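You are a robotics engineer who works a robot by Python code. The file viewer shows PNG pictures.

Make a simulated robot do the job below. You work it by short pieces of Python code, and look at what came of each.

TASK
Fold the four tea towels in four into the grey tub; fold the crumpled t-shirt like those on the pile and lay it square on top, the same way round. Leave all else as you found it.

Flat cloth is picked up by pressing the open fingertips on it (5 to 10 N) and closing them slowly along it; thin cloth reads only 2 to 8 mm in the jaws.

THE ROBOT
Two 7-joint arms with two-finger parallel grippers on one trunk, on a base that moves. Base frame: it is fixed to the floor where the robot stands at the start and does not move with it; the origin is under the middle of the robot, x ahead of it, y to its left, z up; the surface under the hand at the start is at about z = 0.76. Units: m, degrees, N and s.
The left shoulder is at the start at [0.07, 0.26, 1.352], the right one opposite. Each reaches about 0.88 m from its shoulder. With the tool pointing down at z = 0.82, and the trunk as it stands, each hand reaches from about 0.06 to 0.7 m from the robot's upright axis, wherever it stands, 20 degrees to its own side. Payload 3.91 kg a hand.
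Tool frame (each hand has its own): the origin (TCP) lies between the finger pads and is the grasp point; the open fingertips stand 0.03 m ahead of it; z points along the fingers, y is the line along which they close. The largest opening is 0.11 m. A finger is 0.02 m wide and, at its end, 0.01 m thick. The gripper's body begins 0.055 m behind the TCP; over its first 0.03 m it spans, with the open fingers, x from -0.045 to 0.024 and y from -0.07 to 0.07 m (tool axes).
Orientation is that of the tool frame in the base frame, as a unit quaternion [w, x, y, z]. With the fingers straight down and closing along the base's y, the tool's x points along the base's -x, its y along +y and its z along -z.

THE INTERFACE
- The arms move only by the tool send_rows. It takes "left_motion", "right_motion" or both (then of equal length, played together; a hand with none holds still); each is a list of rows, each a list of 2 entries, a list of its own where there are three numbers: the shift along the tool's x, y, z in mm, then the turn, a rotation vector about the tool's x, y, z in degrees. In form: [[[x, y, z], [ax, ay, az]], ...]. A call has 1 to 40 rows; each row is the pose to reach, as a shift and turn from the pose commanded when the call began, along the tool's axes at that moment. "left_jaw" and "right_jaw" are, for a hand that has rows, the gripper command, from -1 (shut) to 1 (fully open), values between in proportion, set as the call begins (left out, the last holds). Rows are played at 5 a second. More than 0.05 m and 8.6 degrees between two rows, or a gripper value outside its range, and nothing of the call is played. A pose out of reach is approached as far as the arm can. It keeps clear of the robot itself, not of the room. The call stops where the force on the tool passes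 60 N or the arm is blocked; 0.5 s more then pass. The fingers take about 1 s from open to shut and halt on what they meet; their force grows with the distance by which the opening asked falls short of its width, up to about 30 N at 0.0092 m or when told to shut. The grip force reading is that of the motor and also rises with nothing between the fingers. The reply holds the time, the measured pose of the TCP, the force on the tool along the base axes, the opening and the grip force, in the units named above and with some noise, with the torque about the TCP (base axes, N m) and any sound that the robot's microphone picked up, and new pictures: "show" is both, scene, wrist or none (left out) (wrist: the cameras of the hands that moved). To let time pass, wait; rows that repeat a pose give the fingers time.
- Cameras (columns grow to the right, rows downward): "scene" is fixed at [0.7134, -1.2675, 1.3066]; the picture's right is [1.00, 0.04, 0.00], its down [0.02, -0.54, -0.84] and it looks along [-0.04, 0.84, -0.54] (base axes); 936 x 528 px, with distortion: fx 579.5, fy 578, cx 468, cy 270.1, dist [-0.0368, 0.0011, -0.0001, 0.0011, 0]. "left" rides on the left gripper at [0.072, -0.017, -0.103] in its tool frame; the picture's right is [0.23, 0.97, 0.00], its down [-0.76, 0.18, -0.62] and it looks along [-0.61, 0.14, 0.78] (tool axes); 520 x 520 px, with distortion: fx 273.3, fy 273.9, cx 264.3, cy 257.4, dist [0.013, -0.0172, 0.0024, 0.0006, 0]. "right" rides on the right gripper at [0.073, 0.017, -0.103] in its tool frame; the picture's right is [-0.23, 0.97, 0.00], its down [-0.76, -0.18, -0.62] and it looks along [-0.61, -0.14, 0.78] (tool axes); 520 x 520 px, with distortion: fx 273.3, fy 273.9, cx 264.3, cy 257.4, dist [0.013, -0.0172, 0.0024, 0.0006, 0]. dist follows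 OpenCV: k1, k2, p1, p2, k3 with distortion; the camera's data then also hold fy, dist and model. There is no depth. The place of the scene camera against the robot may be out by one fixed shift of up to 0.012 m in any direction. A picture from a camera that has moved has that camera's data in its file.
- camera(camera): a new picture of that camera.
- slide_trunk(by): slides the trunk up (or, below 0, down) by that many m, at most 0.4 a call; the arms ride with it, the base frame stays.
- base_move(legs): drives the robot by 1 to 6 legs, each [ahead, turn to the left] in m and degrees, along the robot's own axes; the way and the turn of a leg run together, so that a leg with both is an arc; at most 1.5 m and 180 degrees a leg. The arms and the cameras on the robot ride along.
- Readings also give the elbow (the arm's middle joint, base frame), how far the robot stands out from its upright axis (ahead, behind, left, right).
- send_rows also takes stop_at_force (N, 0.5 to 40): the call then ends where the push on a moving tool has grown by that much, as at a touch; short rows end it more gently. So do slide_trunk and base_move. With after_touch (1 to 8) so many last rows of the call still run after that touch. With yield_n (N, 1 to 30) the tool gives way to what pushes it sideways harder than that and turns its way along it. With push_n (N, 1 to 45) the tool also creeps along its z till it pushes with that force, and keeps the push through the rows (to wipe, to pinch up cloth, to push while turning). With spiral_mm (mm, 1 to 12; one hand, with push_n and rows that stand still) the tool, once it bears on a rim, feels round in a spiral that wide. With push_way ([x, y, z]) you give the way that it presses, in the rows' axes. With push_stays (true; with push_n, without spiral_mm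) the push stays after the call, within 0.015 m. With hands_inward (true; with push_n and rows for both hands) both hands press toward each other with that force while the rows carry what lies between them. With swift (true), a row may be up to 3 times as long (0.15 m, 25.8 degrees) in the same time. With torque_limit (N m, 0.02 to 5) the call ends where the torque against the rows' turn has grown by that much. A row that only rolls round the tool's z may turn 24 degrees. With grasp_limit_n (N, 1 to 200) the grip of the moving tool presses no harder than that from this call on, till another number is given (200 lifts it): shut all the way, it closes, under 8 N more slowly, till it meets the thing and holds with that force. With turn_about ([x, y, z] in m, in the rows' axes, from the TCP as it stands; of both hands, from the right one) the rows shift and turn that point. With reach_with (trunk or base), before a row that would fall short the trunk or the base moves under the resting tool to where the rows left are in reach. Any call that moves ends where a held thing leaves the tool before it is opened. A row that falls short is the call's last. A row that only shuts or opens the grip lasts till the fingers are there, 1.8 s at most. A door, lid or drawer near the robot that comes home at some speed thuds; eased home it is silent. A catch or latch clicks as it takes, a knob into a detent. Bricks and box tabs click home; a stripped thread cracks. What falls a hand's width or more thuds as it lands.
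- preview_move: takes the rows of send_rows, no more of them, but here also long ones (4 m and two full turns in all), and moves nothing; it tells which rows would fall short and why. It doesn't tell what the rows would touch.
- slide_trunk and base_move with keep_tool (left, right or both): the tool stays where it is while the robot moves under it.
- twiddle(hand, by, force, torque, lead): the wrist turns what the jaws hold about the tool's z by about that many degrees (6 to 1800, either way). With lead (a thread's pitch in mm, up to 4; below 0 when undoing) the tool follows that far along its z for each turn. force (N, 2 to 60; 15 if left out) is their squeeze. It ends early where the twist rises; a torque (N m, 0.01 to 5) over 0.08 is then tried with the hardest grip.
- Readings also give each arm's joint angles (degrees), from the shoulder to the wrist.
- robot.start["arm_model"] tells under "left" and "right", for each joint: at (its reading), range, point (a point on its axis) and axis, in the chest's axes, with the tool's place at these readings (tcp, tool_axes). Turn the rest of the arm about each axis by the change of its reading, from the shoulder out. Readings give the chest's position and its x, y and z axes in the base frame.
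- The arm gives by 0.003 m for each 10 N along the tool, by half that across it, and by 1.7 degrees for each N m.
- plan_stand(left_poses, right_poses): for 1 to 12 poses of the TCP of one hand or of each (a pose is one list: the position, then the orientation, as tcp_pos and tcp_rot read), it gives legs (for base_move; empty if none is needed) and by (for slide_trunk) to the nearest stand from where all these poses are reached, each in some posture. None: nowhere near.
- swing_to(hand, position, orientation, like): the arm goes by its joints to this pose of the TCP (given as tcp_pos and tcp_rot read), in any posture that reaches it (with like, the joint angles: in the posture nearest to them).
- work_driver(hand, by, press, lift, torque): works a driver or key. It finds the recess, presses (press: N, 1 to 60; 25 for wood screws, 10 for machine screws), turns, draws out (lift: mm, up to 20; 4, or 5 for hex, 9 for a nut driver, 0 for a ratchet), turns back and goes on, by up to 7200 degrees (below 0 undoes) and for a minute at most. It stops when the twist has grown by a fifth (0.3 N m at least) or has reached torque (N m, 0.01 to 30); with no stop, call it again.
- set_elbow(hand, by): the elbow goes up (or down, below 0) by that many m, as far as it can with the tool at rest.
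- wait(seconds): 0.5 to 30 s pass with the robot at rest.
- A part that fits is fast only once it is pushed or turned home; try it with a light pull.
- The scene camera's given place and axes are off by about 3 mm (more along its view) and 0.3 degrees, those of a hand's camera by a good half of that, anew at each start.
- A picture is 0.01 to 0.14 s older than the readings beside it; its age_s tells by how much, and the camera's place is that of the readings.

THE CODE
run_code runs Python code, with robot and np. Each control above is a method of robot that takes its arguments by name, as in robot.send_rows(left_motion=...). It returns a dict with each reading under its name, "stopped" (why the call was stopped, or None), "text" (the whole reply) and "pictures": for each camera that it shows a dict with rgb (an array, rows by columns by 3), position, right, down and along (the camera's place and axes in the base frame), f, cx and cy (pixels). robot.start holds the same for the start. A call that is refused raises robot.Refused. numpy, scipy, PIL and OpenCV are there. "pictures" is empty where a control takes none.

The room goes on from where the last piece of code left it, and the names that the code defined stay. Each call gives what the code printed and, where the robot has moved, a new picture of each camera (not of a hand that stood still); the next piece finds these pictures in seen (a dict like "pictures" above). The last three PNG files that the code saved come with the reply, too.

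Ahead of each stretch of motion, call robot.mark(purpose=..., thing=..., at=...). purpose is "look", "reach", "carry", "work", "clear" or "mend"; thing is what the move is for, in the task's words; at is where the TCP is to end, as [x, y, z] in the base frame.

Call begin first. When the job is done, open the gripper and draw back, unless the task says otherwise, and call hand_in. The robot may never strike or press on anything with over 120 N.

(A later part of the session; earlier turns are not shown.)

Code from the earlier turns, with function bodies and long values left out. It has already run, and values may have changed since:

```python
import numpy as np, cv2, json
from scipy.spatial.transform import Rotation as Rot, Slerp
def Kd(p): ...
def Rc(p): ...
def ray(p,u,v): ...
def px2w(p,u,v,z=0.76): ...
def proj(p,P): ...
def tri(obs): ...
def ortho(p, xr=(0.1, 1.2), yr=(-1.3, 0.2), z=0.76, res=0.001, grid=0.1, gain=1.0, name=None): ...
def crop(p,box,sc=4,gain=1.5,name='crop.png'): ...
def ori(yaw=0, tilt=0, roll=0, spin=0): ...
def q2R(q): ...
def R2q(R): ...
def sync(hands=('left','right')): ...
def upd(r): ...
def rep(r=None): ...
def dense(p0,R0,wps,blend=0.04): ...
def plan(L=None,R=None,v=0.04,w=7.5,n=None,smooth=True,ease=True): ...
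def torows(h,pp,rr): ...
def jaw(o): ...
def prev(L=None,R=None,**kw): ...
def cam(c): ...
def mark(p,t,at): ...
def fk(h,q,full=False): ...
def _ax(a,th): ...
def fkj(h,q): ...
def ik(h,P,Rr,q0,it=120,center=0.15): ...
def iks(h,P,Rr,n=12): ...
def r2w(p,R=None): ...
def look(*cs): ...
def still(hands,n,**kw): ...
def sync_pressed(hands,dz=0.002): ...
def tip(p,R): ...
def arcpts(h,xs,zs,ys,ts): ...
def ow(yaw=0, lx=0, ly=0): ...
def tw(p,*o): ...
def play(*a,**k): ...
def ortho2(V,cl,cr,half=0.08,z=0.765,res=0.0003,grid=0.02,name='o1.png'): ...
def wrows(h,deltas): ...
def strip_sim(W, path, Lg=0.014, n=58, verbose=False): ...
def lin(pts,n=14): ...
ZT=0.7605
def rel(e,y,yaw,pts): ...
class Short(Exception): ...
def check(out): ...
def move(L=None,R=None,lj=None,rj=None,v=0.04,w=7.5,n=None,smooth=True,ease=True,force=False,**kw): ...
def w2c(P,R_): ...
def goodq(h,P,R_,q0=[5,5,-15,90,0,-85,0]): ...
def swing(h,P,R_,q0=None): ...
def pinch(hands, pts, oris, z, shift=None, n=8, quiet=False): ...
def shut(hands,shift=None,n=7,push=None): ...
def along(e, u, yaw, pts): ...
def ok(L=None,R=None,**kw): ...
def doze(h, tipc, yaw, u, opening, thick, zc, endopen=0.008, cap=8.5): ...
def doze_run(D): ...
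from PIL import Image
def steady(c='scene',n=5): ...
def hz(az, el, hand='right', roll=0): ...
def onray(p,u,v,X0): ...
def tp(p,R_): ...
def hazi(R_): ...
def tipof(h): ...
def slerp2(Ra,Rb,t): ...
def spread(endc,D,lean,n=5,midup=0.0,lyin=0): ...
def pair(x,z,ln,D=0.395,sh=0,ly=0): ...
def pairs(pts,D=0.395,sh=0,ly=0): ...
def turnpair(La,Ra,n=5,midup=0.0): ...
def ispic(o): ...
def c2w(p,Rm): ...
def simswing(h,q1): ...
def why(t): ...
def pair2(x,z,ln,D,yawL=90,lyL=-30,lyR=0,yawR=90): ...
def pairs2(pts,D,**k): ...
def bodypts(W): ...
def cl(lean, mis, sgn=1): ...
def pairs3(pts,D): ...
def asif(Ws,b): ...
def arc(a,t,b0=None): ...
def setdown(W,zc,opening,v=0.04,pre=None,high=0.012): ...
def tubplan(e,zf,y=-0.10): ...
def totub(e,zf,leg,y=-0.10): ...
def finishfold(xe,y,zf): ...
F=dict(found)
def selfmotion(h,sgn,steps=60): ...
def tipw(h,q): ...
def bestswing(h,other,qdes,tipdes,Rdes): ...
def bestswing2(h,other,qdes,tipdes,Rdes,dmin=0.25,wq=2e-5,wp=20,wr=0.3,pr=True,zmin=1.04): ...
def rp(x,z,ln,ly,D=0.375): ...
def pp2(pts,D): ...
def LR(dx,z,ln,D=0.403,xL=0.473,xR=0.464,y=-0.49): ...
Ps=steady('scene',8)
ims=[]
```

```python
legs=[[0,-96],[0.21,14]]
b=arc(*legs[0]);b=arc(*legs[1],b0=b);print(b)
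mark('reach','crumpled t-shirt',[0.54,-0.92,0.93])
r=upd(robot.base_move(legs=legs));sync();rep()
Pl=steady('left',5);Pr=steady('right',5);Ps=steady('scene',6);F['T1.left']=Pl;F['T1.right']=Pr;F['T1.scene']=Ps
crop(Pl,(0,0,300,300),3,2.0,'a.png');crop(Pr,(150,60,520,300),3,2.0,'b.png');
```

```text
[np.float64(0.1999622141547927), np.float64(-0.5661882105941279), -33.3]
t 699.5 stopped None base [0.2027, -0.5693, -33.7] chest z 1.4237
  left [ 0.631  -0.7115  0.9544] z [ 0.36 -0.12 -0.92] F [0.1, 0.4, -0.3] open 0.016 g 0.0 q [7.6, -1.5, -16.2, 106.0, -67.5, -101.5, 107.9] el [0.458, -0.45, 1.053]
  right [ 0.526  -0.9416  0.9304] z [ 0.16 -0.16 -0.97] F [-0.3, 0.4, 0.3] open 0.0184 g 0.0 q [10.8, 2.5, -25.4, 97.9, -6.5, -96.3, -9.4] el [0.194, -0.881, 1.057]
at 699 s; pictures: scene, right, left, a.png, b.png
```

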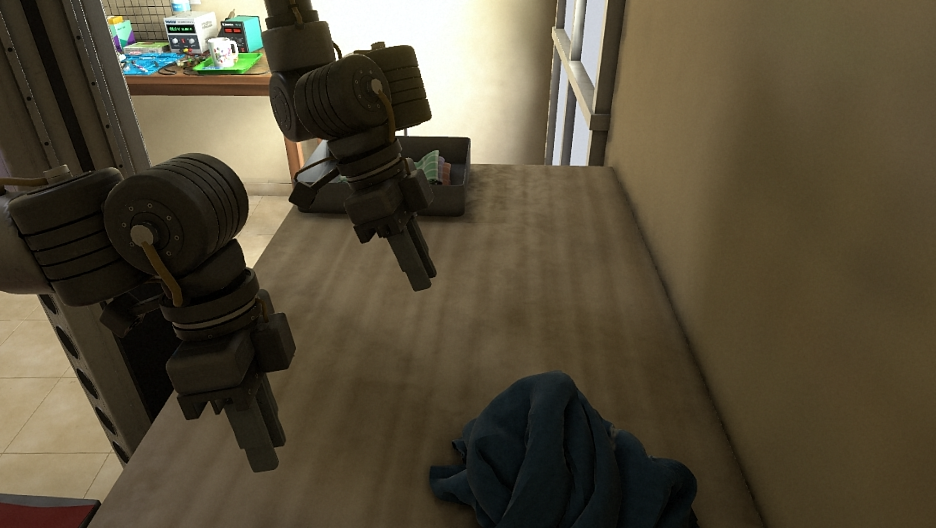

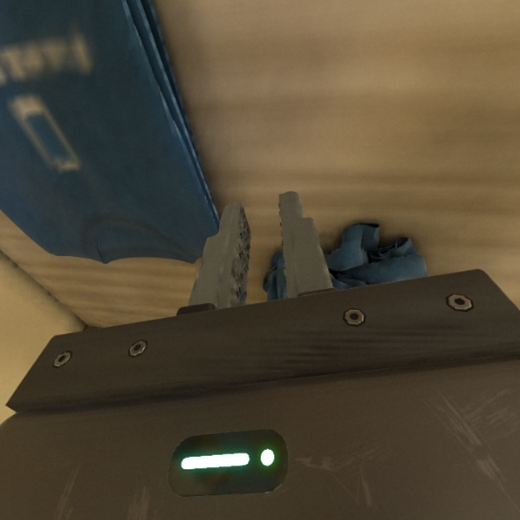

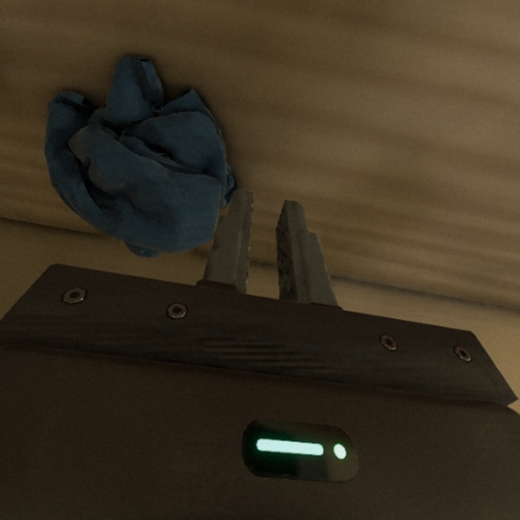

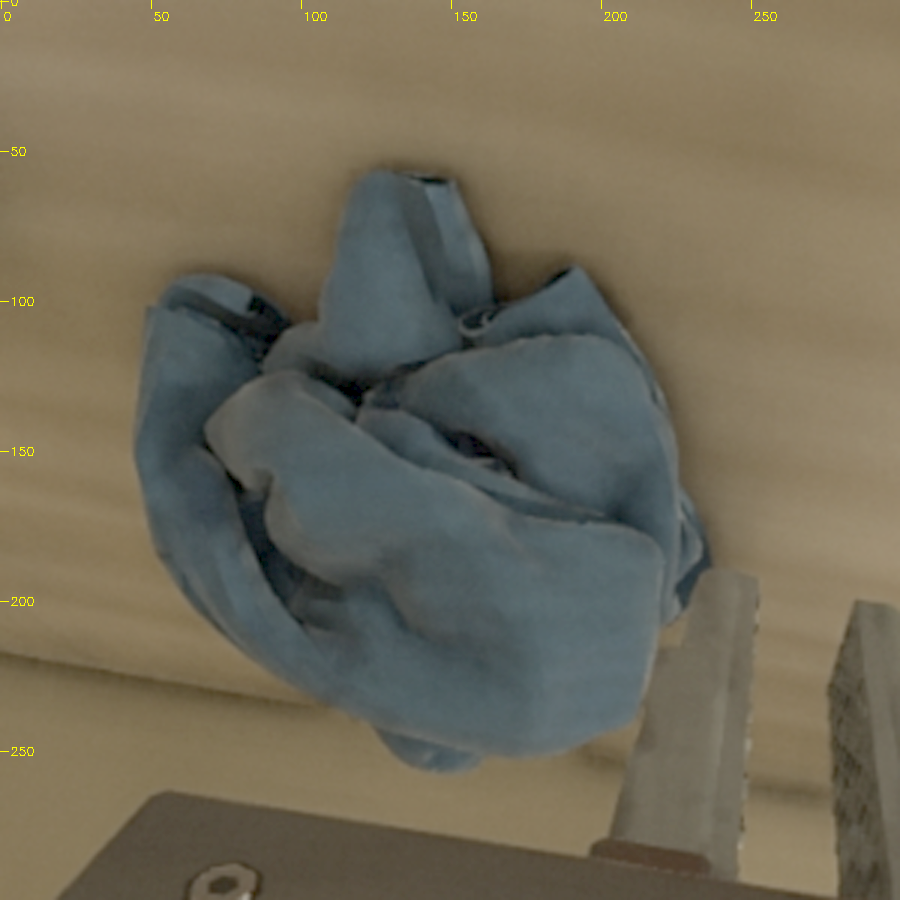

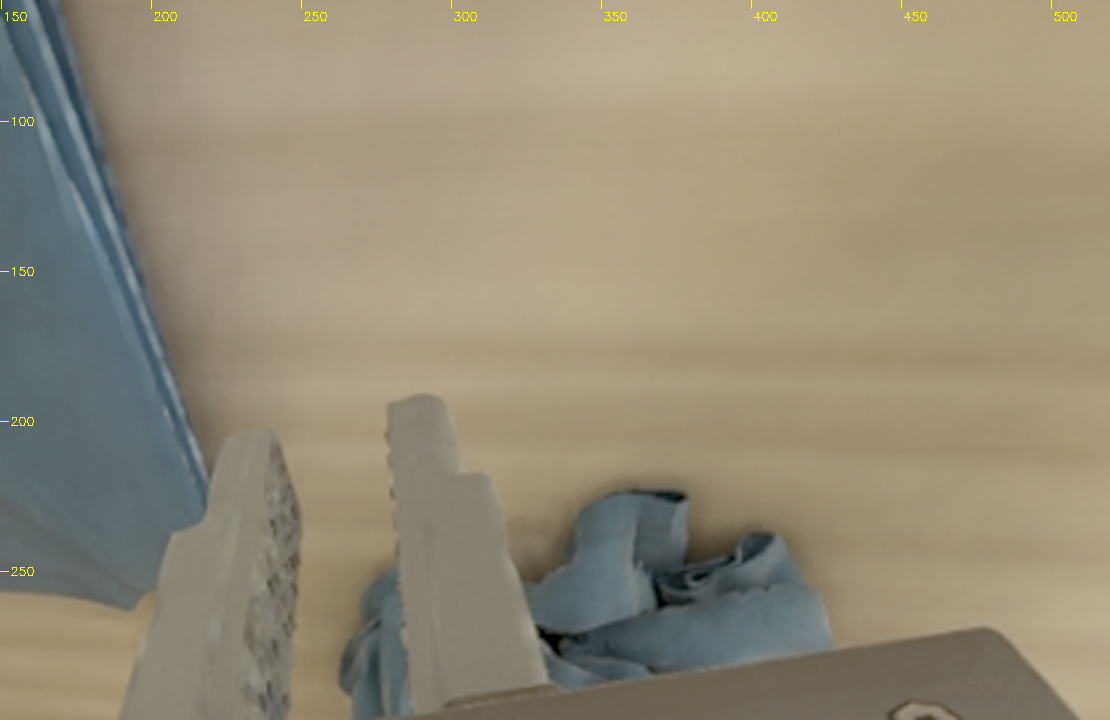

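```python
def enh(p,box,sc,name,lo=1,hi=99.5,rot=False):
    im=p['rgb'][box[1]:box[3],box[0]:box[2]].astype(np.float32)
    m=(im[...,2]>im[...,0]*0.95);g=im.mean(2);a,b=np.percentile(g[m],[lo,hi]) if m.sum()>50 else (g.min(),g.max())
    o=np.clip((im-a*0.8)/(b*1.1-a*0.8),0,1)**0.85*255
    q=dict(p);full=p['rgb'].copy();full[box[1]:box[3],box[0]:box[2]]=o.astype(np.uint8);q['rgb']=full
    return crop(q,box,sc,1.0,name)
Pl=steady('left',12);Pr=steady('right',12)
enh(Pl,(40,45,240,190),6,'a.png');enh(Pr,(320,210,440,290),9,'b.png');enh(Pr,(100,0,240,270),4,'c.png');
```

```text
at 699 s; pictures: a.png, b.png, c.png
```

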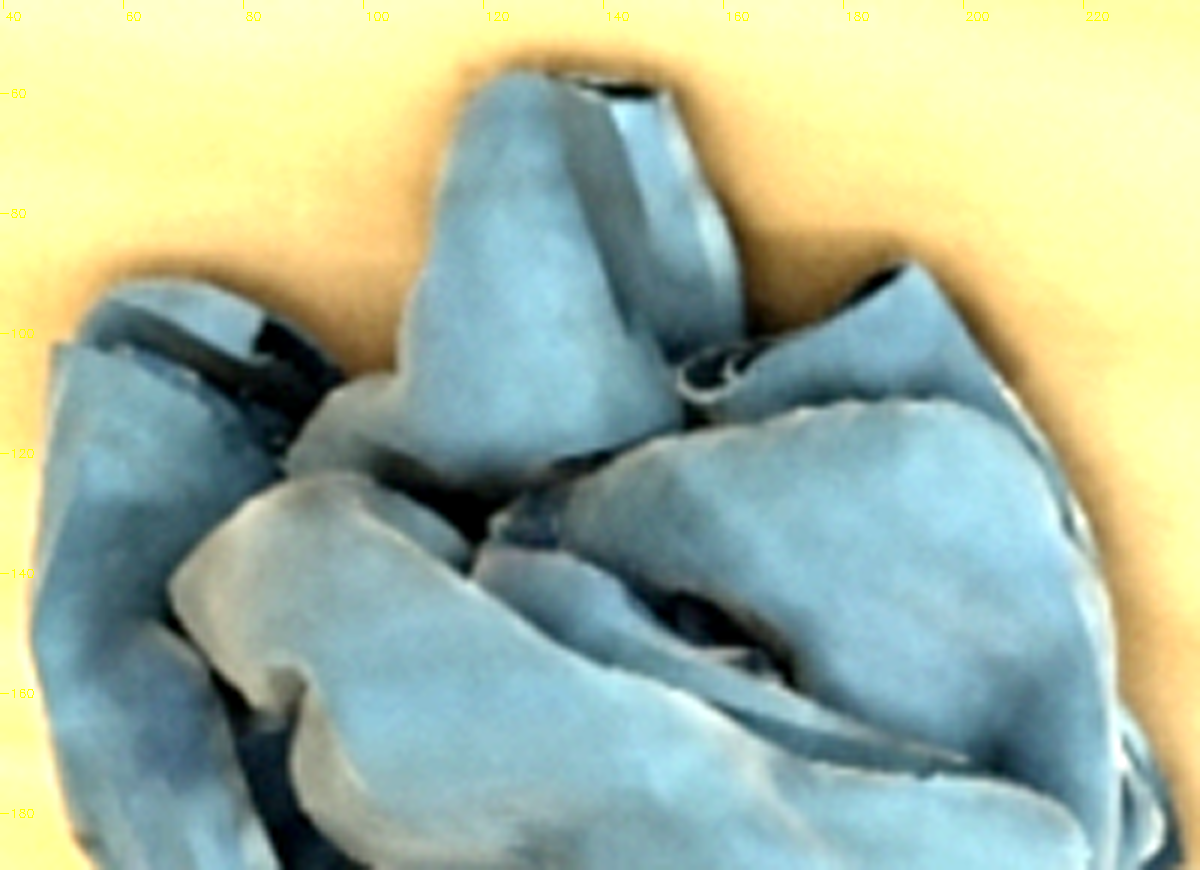

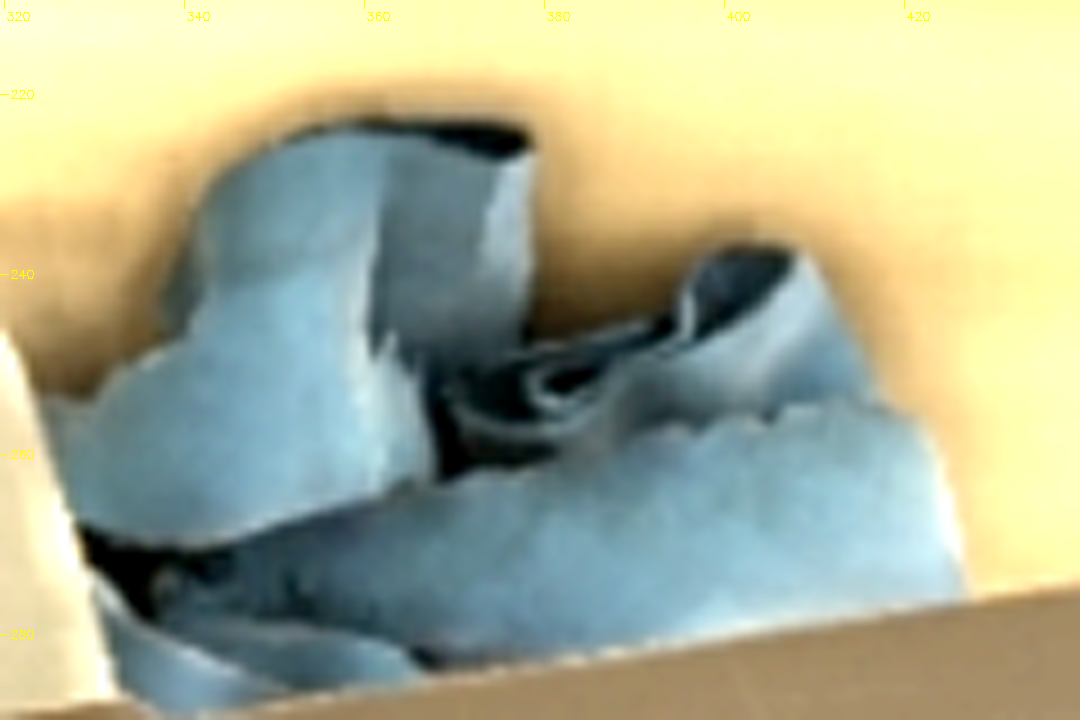

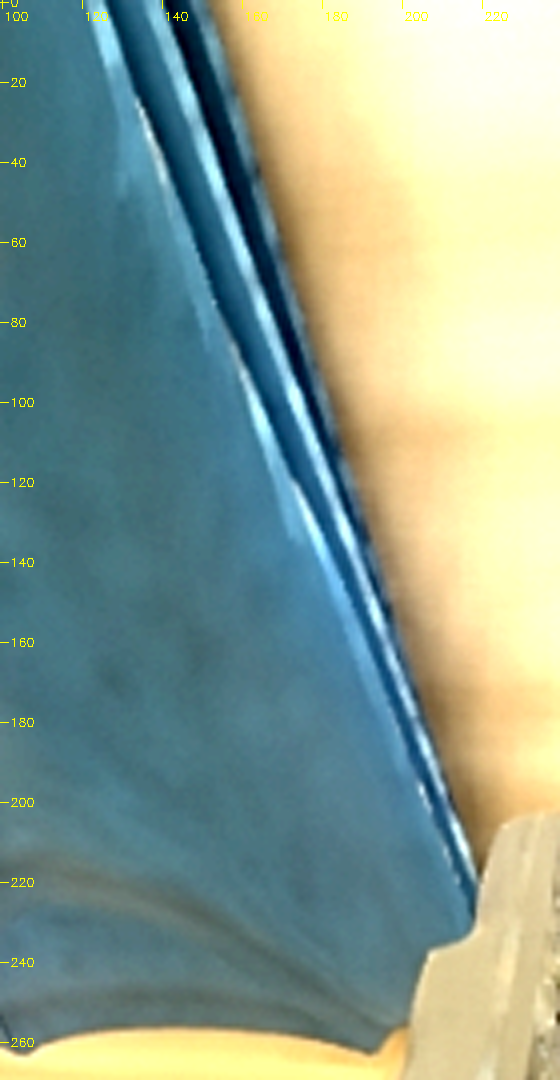

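```python
G=F['G1.right']
print('lobe2 corner',tri([(Pl,191,89),(Pr,408,237),(G,180,122)]),tri([(Pl,191,89),(Pr,408,237),(Ps,452,441)]))
print('pleat',tri([(Pl,153,108),(Pr,370,253),(G,134,133)]))
print('lobe1 corner',tri([(Pl,151,60),(Pr,379,226),(G,139,85)]),tri([(Pl,151,60),(Pr,379,226),(Ps,430,466)]))
print('lobe3',tri([(Pl,49,102),(G,10,104)]))
print('top',tri([(Pl,218,182),(G,193,218)]),tri([(Pl,68,143),(G,24,152)]))
ortho(Pl,xr=(0.6,0.98),yr=(-1.05,-0.72),z=ZT+0.02,res=0.0004,grid=0.02,gain=2.2,name='a.png');
```

```text
lobe2 corner (array([ 0.67549745, -0.81149739,  0.76568528]), [0.0023, 0.0013, 0.0011]) (array([ 0.67380831, -0.81081344,  0.76814155]), [0.0021, 0.0021, 0.0019])
pleat (array([ 0.69588531, -0.8515117 ,  0.77446989]), [0.0024, 0.0009, 0.0016])
lobe1 corner (array([ 0.65550731, -0.84666019,  0.76701283]), [0.0039, 0.0031, 0.0011]) (array([ 0.65345583, -0.84594599,  0.76870749]), [0.0034, 0.004, 0.0013])
lobe3 (array([ 0.79292374, -1.09237938,  0.65346853]), [0.0008, 0.0008])
top (array([ 0.7494717 , -0.78002551,  0.80662845]), [0.0017, 0.0017]) (array([ 0.76993102, -0.98719452,  0.76361759]), [0.0023, 0.0023])
at 699 s; pictures: a.png
```

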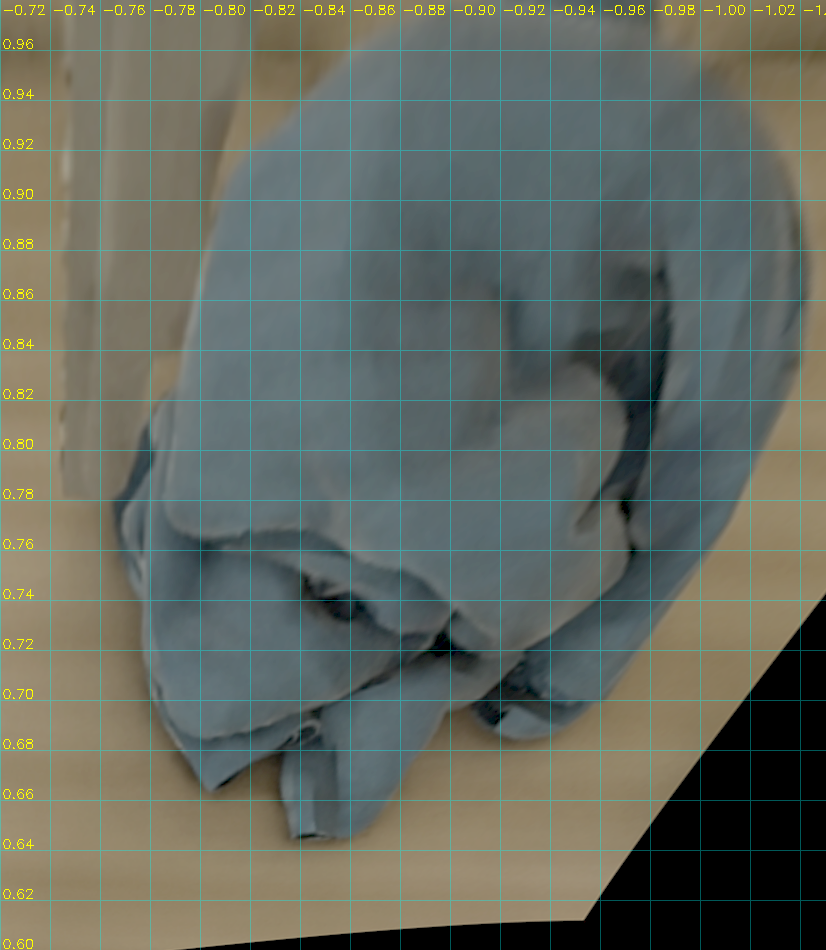

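```python
mark('reach','crumpled t-shirt',[0.665,-0.863,0.79])
Rw=[tw([0.60,-0.90,0.87],4,12,-4),tw([0.645,-0.863,0.825],0,12)]
Lw=[tw([0.60,-0.66,0.94],-5,25,-8),tw([0.56,-0.60,0.96],-5,30,-10)]
print(why(ok(R=Rw+[tw([0.667,-0.863,0.76],0,5)])[1]))
move(R=Rw,rj=0.055,v=0.04)
Pr=steady('right',10);F['T2.right']=Pr;enh(Pr,(130,90,400,300),4,'a.png')
ortho(Pr,xr=(0.62,0.76),yr=(-0.96,-0.76),z=ZT+0.012,res=0.0002,grid=0.01,gain=2.2,name='b.png');
```

```text
right hand would fall short: row 8 (row 8: the arm would meet the robot's body
t 701.6 stopped None base [0.2029, -0.5694, -33.7] chest z 1.4237
  left [ 0.6335 -0.7126  0.9531] z [ 0.36 -0.12 -0.93] F [0.1, 0.4, -0.2] open 0.016 g 0.1 q [7.6, -1.5, -16.2, 106.0, -67.5, -101.5, 107.9] el [0.459, -0.45, 1.053]
  right [ 0.6405 -0.8638  0.8527] z [ 0.2  -0.   -0.98] F [-0.1, 0.3, 0.1] open 0.0545 g 0.0 q [23.3, -9.0, -28.2, 61.2, -15.1, -73.7, 11.1] el [0.298, -0.858, 1.093]
at 702 s; pictures: scene, right, a.png, b.png
```

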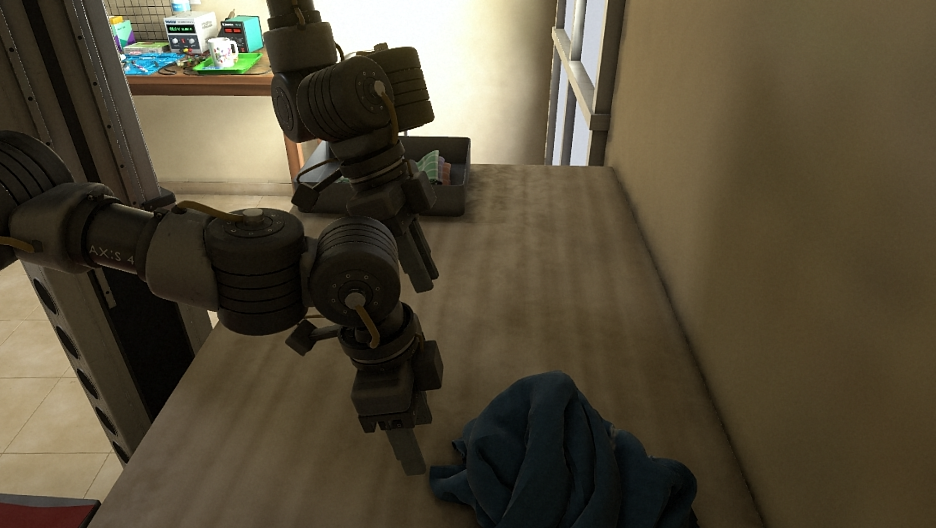

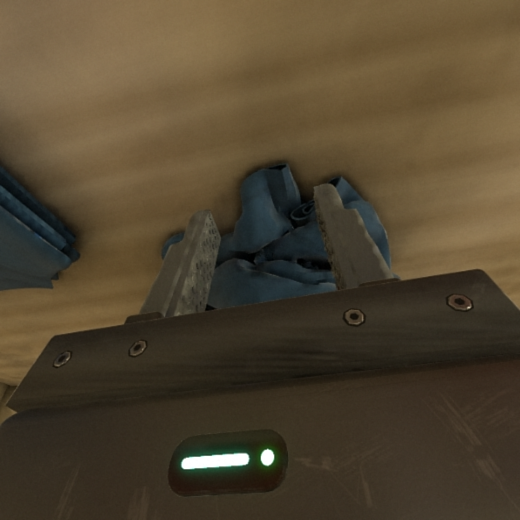

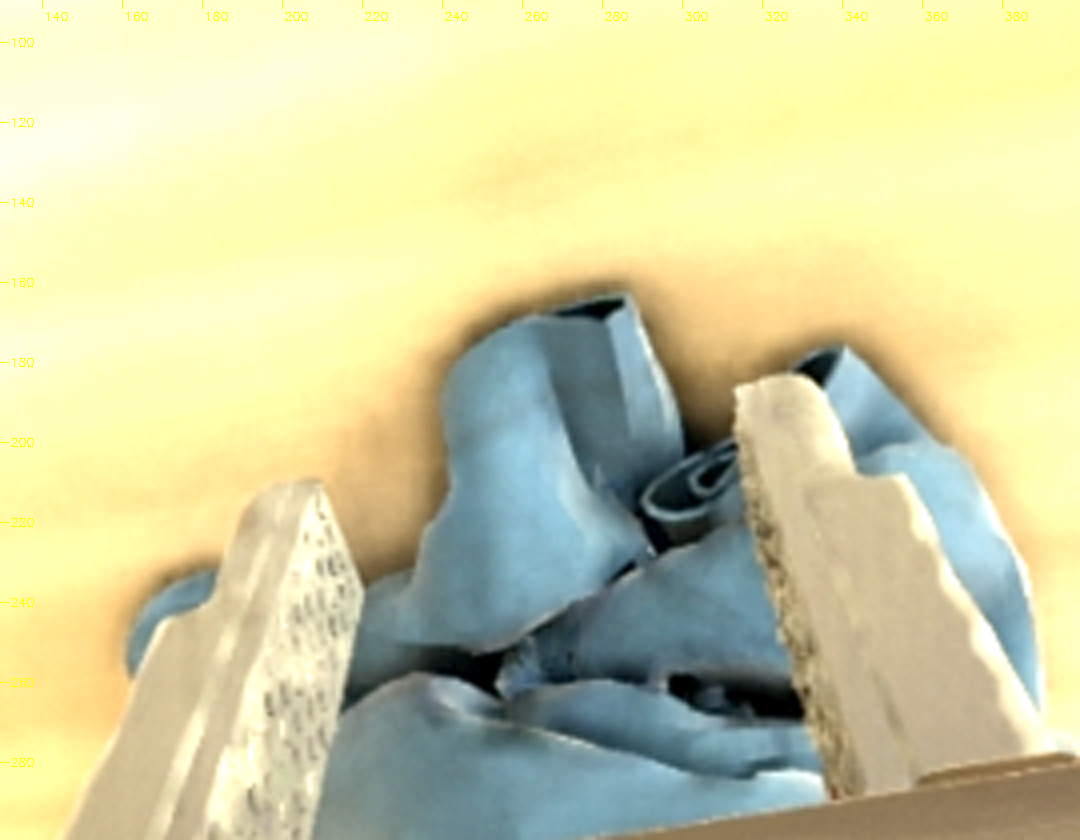

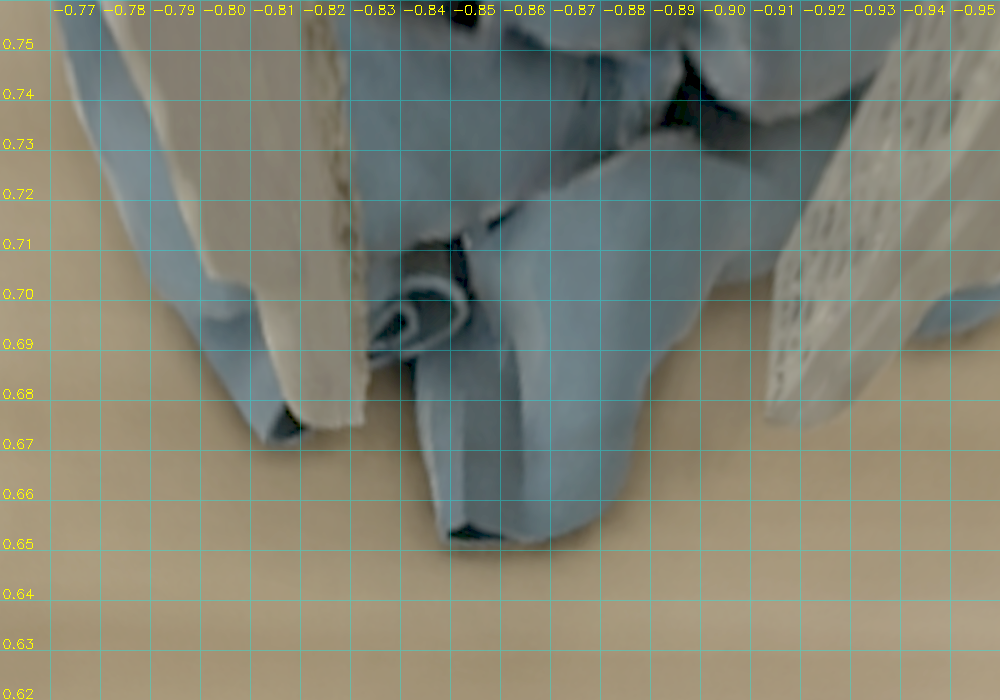

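```python
g=tw([0.666,-0.866,0.7625],0,12,5)
up=[tw([0.66,-0.86,0.85],0,18,5),tw([0.67,-0.86,1.05],-5,40,-5),tp([0.68,-0.89,1.35],hz(-15,-15)),tp([0.68,-0.89,1.66],hz(-15,12))]
print(why(ok(R=[g])[1]));print(why(ok(R=[g]+up)[1]))
for W in up: print(ik('right',*w2c(*W),[20,10,-20,90,0,-60,0])[0].round(0))
```

```text
every row is in reach
every row is in reach
[ 29.  -3. -33.  63. -45. -63.  43.]
[ 18.  -4. -34. 107.  -2. -84.  10.]
[ 56.  14. -60. 128.   8. -92.  46.]
[ 78.   1. -39. 119.   7. -88.  32.]
at 702 s; pictures: scene
```

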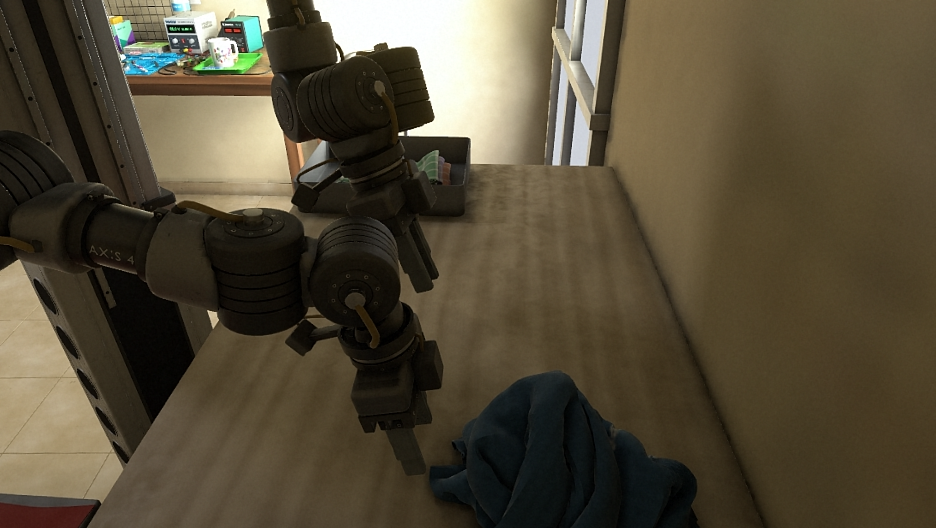

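```python
g=tw([0.666,-0.866,0.7625],0,13,0)
Rw=[tw([0.664,-0.866,0.785],0,13,0),g]
o,t=ok(R=Rw);print(why(t));assert o
move(R=Rw,v=0.018)
mark('work','crumpled t-shirt',g[0])
shut(('right',),n=7)
mark('carry','crumpled t-shirt',up[1][0])
move(R=up[:2],rj=0,grasp_limit_n=200,v=0.035)
Pl=steady('left',4);enh(Pl,(0,0,300,300),3,'a.png');
```

```text
every row is in reach
t 703.3 stopped None base [0.2029, -0.5694, -33.7] chest z 1.424
  left [ 0.6335 -0.7126  0.9531] z [ 0.36 -0.12 -0.93] F [0.1, 0.4, -0.1] open 0.016 g 0.0 q [7.6, -1.4, -16.3, 106.0, -67.6, -101.4, 108.0] el [0.459, -0.45, 1.053]
  right [ 0.6615 -0.8669  0.7914] z [ 0.22  0.   -0.97] F [0.7, 0.5, 3.2] open 0.0545 g 0.1 q [32.2, -12.2, -32.7, 33.2, -12.6, -52.9, 12.1] el [0.349, -0.864, 1.128]
  shut {'right': (0.0047, 30.2, 4.2)}
t 711.7 stopped None base [0.2029, -0.5694, -33.7] chest z 1.4239
  left [ 0.6338 -0.7127  0.953 ] z [ 0.36 -0.12 -0.93] F [0.0, 0.4, -0.3] open 0.016 g 0.0 q [7.6, -1.4, -16.3, 106.0, -67.5, -101.5, 108.0] el [0.459, -0.45, 1.053]
  right [ 0.6538 -0.8586  1.0713] z [ 0.63 -0.08 -0.77] F [0.2, 0.4, -0.5] open 0.0047 g 29.9 q [18.7, -4.4, -30.1, 105.6, -20.4, -83.8, 24.5] el [0.261, -0.867, 1.076]
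at 712 s; pictures: scene, right, a.png
```

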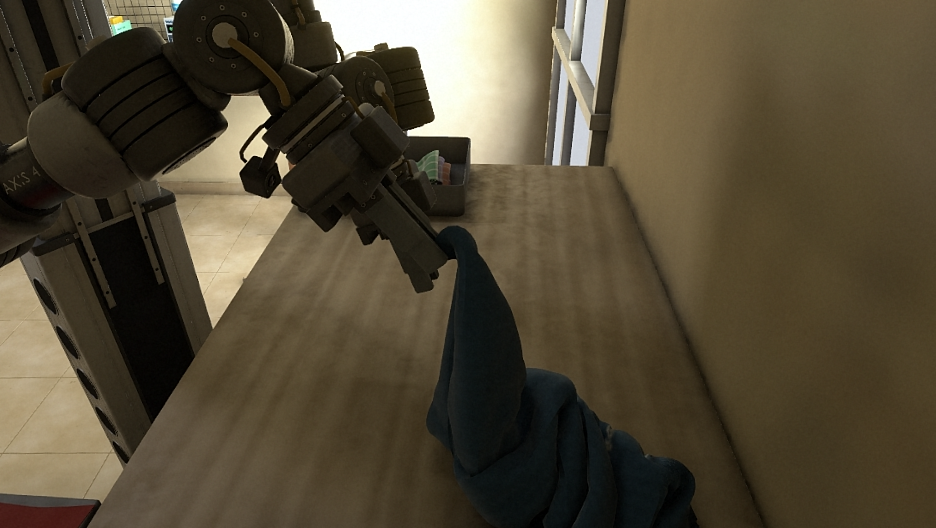

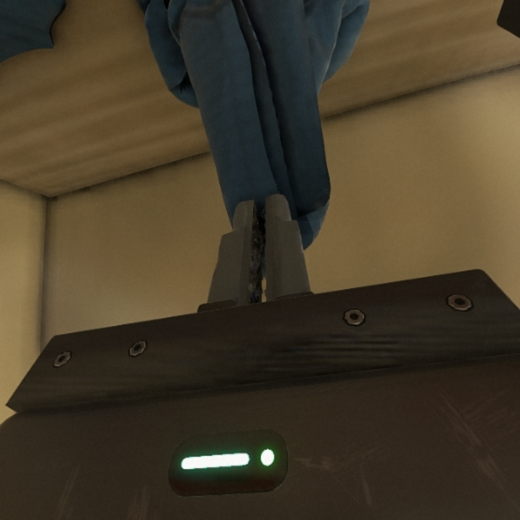

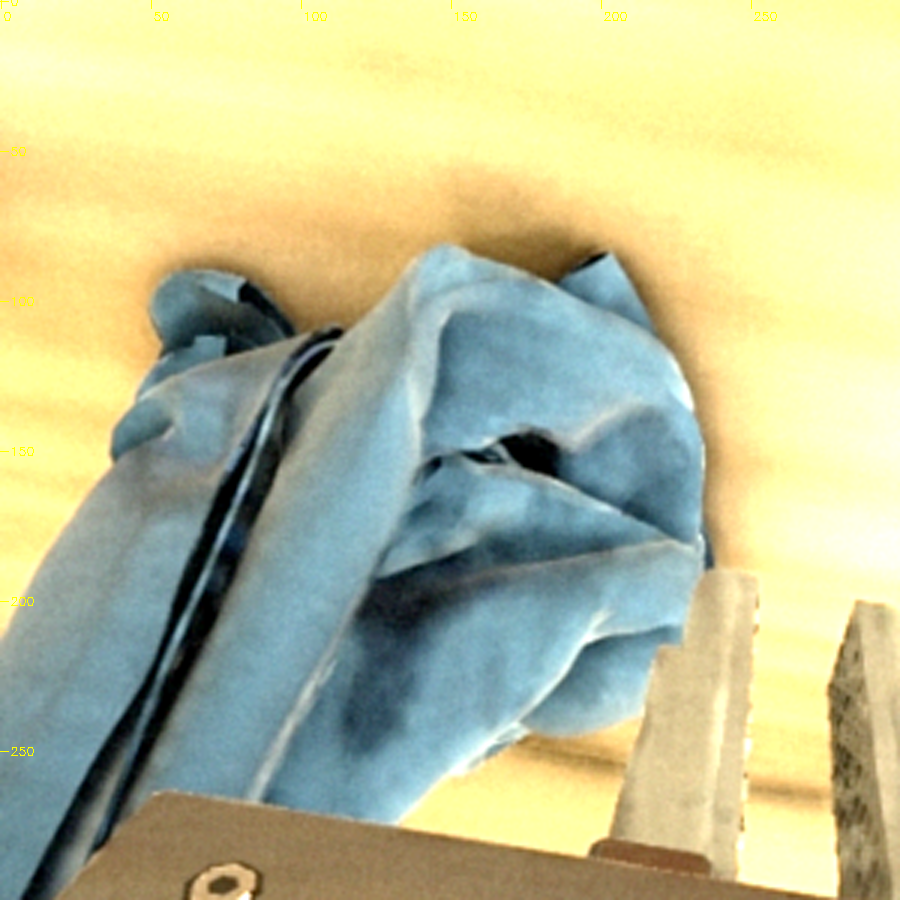

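```python
Pl=steady('left',10);Ps=steady('scene',6)
print(px2w(Pl,202,84,0.767).round(3),px2w(Pl,186,93,0.77).round(3),px2w(Pl,217,110,0.767).round(3))
ortho(Pl,xr=(0.62,0.78),yr=(-0.92,-0.72),z=ZT+0.008,res=0.0002,grid=0.01,gain=2.2,name='a.png');enh(Ps,(400,210,720,528),3,'b.png');
```

```text
[ 0.667 -0.799  0.767] [ 0.676 -0.815  0.77 ] [ 0.69  -0.787  0.767]
at 712 s; pictures: a.png, b.png
```

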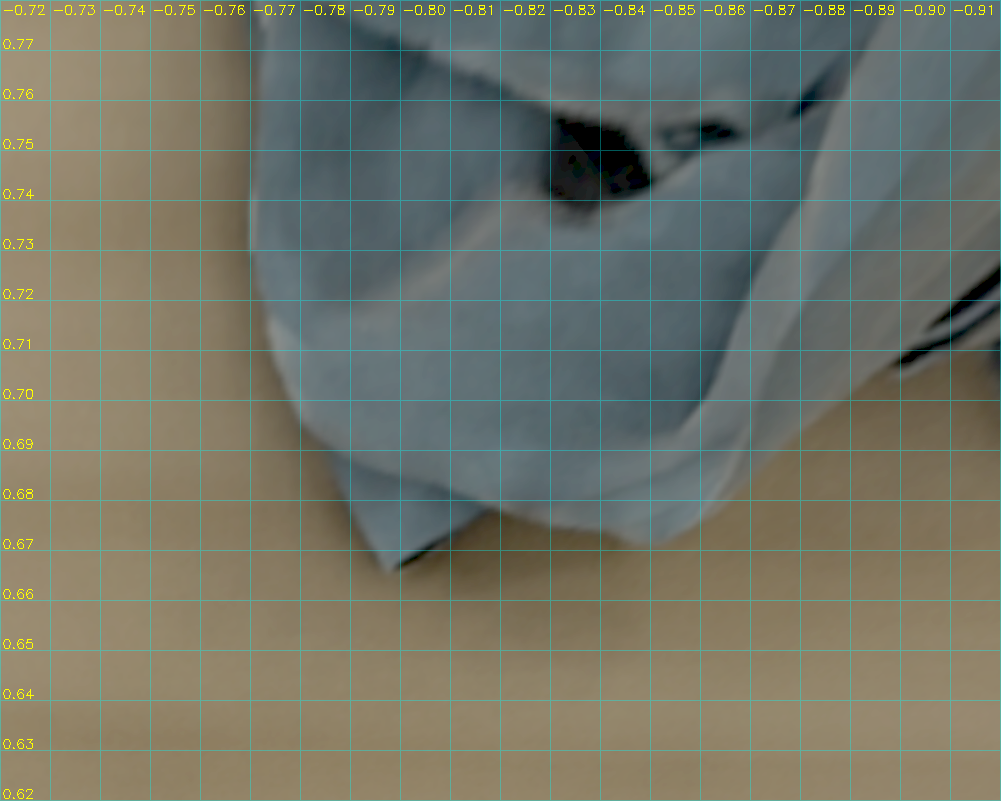

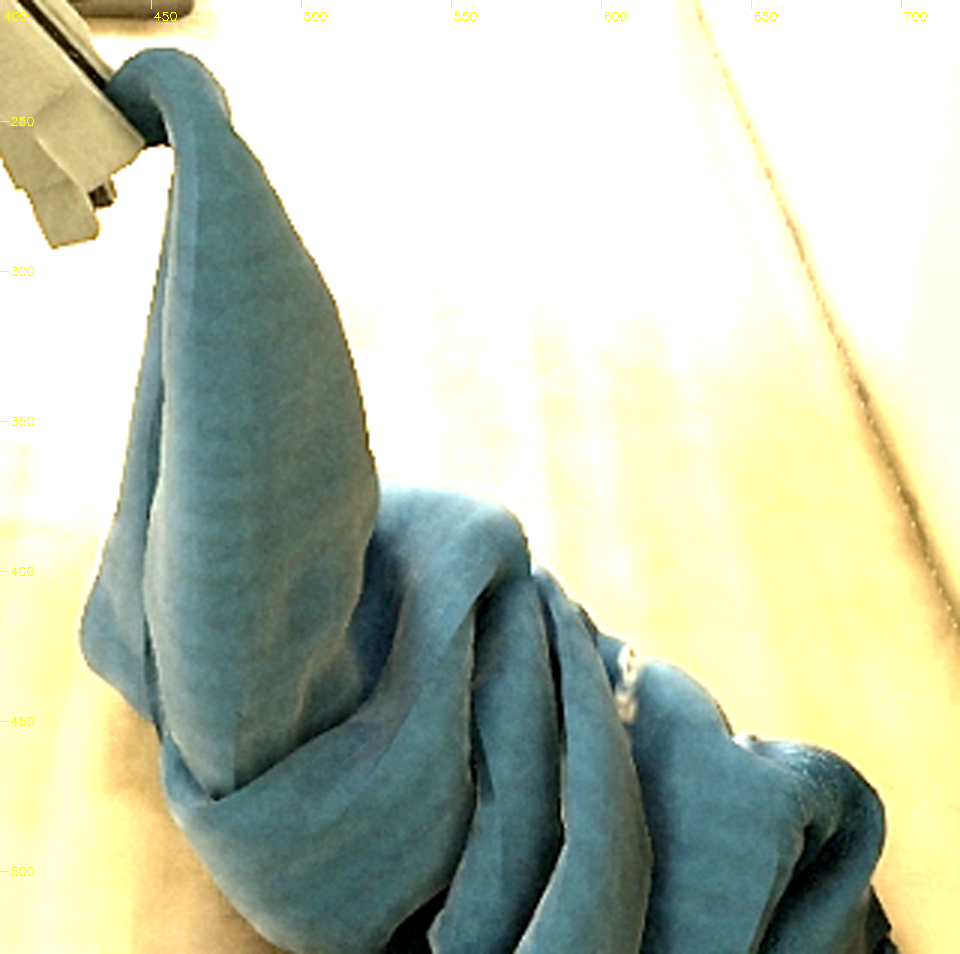

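```python
def ol(az,lean,roll=0):
    # fingers lean toward azimuth az; camera behind/below when roll=0
    return Rot.from_euler('z',az,degrees=True)*Rot.from_euler('y',-lean,degrees=True)*ow(roll)
d=np.array([np.cos(np.radians(-20)),np.sin(np.radians(-20)),0]);c=np.array([0.683,-0.8035,0.7668])
RL=ol(-20,33)
Lw=[tp([0.62,-0.755,0.85],ol(-14,28)),tp(c-0.045*d+[0,0,0.022],RL)]
print(why(ok(L=Lw+[tp(c-0.02*d+[0,0,0.004],RL),tp(c,RL)])[1]))
mark('reach','crumpled t-shirt',tip(c,RL))
move(L=Lw,lj=0.05,v=0.035)
Pl=steady('left',8);enh(Pl,(150,100,400,300),4,'b.png')
ortho(Pl,xr=(0.62,0.78),yr=(-0.90,-0.72),z=ZT+0.008,res=0.0002,grid=0.01,gain=2.2,name='a.png');
```

```text
every row is in reach
t 714.3 stopped None base [0.2029, -0.5694, -33.7] chest z 1.4238
  left [ 0.6277 -0.784   0.8121] z [ 0.51 -0.18 -0.84] F [0.0, 0.3, 0.1] open 0.05 g 0.1 q [44.6, 6.6, -101.3, 70.6, -32.0, -65.9, 141.2] el [0.628, -0.525, 1.149]
  right [ 0.6539 -0.8586  1.0709] z [ 0.64 -0.08 -0.76] F [0.1, 0.6, -0.4] open 0.0047 g 29.6 q [18.6, -4.1, -30.4, 105.7, -20.3, -83.2, 24.7] el [0.259, -0.869, 1.076]
at 714 s; pictures: scene, left, b.png, a.png
```

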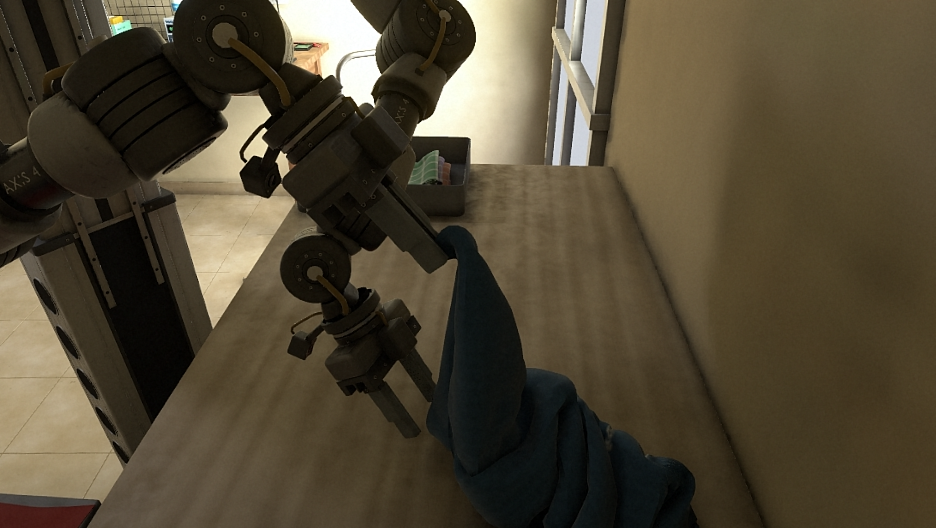

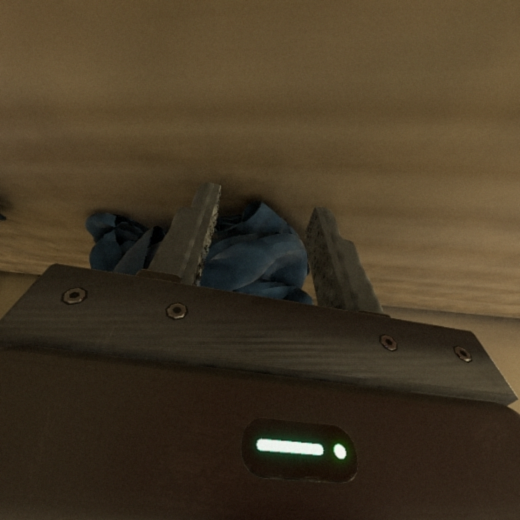

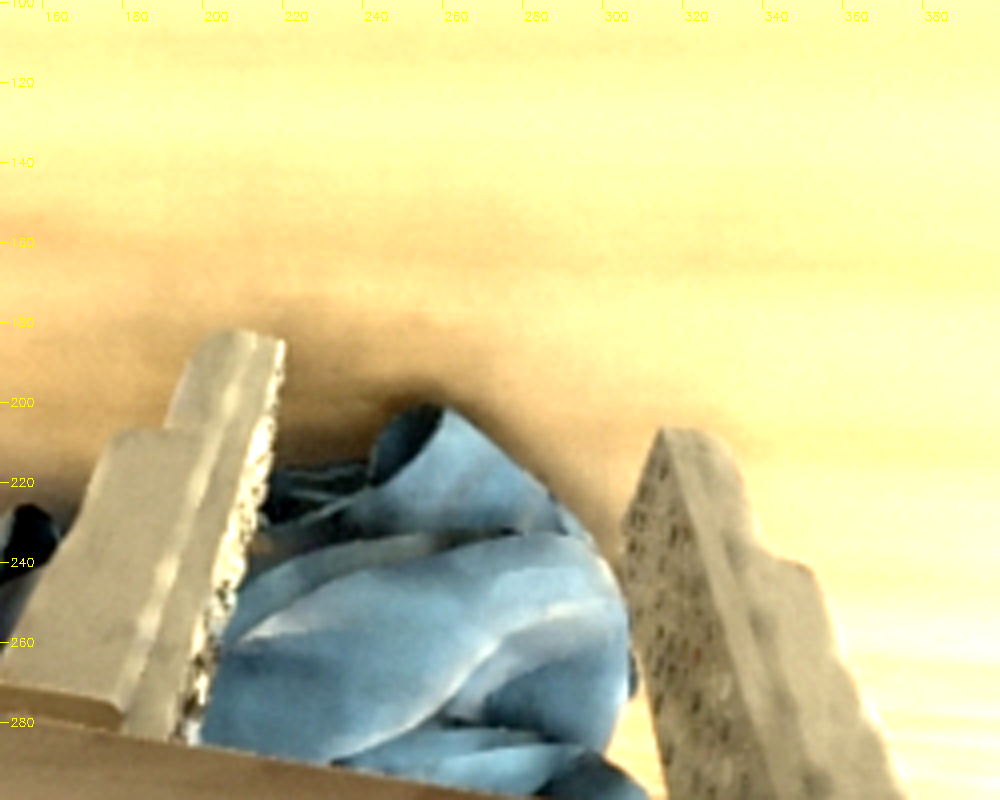

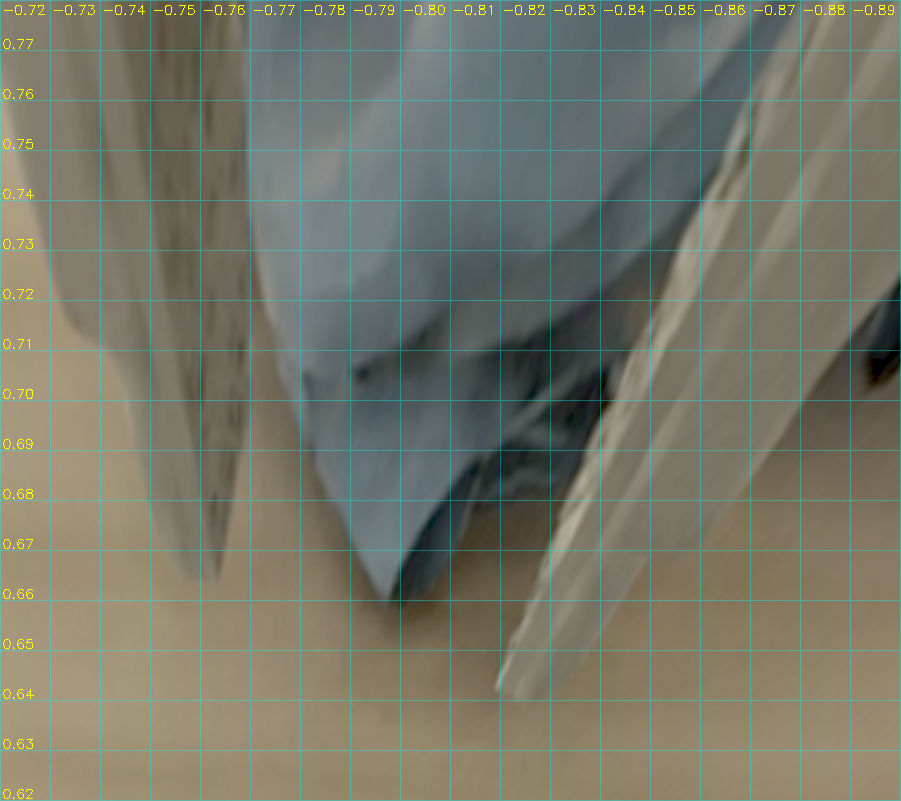

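```python
c=np.array([0.679,-0.799,0.7665]);RL=ol(-10,33);d=np.array([np.cos(np.radians(-10)),np.sin(np.radians(-10)),0])
move(L=[tp(c-0.018*d+[0,0,0.005],RL),tp(c,RL)],lj=0.036,v=0.015)
Pl=steady('left',4);enh(Pl,(150,100,400,300),4,'b.png')
mark('work','crumpled t-shirt',tip(c,RL))
shut(('left',),n=5)
mark('carry','crumpled t-shirt',[0.61,-0.73,0.87])
move(L=[tp([0.665,-0.785,0.785],RL),tp([0.63,-0.73,0.85],ol(-10,33,-15))],lj=0,grasp_limit_n=200,v=0.025)
Ps=steady('scene',5);enh(Ps,(340,210,660,528),3,'a.png');
```

```text
t 715.7 stopped None base [0.2029, -0.5694, -33.7] chest z 1.4238
  left [ 0.6643 -0.7967  0.7905] z [ 0.53 -0.1  -0.84] F [-1.9, 1.6, 2.9] open 0.0357 g 0.1 q [43.0, 1.8, -96.8, 54.8, -28.8, -61.0, 139.6] el [0.605, -0.548, 1.144]
  right [ 0.6532 -0.8583  1.0712] z [ 0.64 -0.08 -0.76] F [0.2, 0.6, -0.3] open 0.0047 g 29.6 q [18.6, -4.1, -30.4, 105.7, -20.3, -83.2, 24.7] el [0.259, -0.869, 1.076]
  shut {'left': (0.0029, 11.7, 0.4)}
t 721.6 stopped None base [0.2029, -0.5694, -33.7] chest z 1.4239
  left [ 0.6161 -0.728   0.8735] z [ 0.53 -0.09 -0.84] F [0.0, -0.1, -0.7] open 0.0029 g 11.1 q [32.3, 13.4, -73.9, 88.9, -59.3, -87.7, 137.9] el [0.608, -0.457, 1.112]
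  right [ 0.6538 -0.8586  1.0708] z [ 0.64 -0.08 -0.76] F [0.1, 0.4, -0.5] open 0.0047 g 29.9 q [18.6, -4.1, -30.4, 105.7, -20.3, -83.2, 24.7] el [0.259, -0.869, 1.076]
at 722 s; pictures: scene, left, b.png, a.png
```

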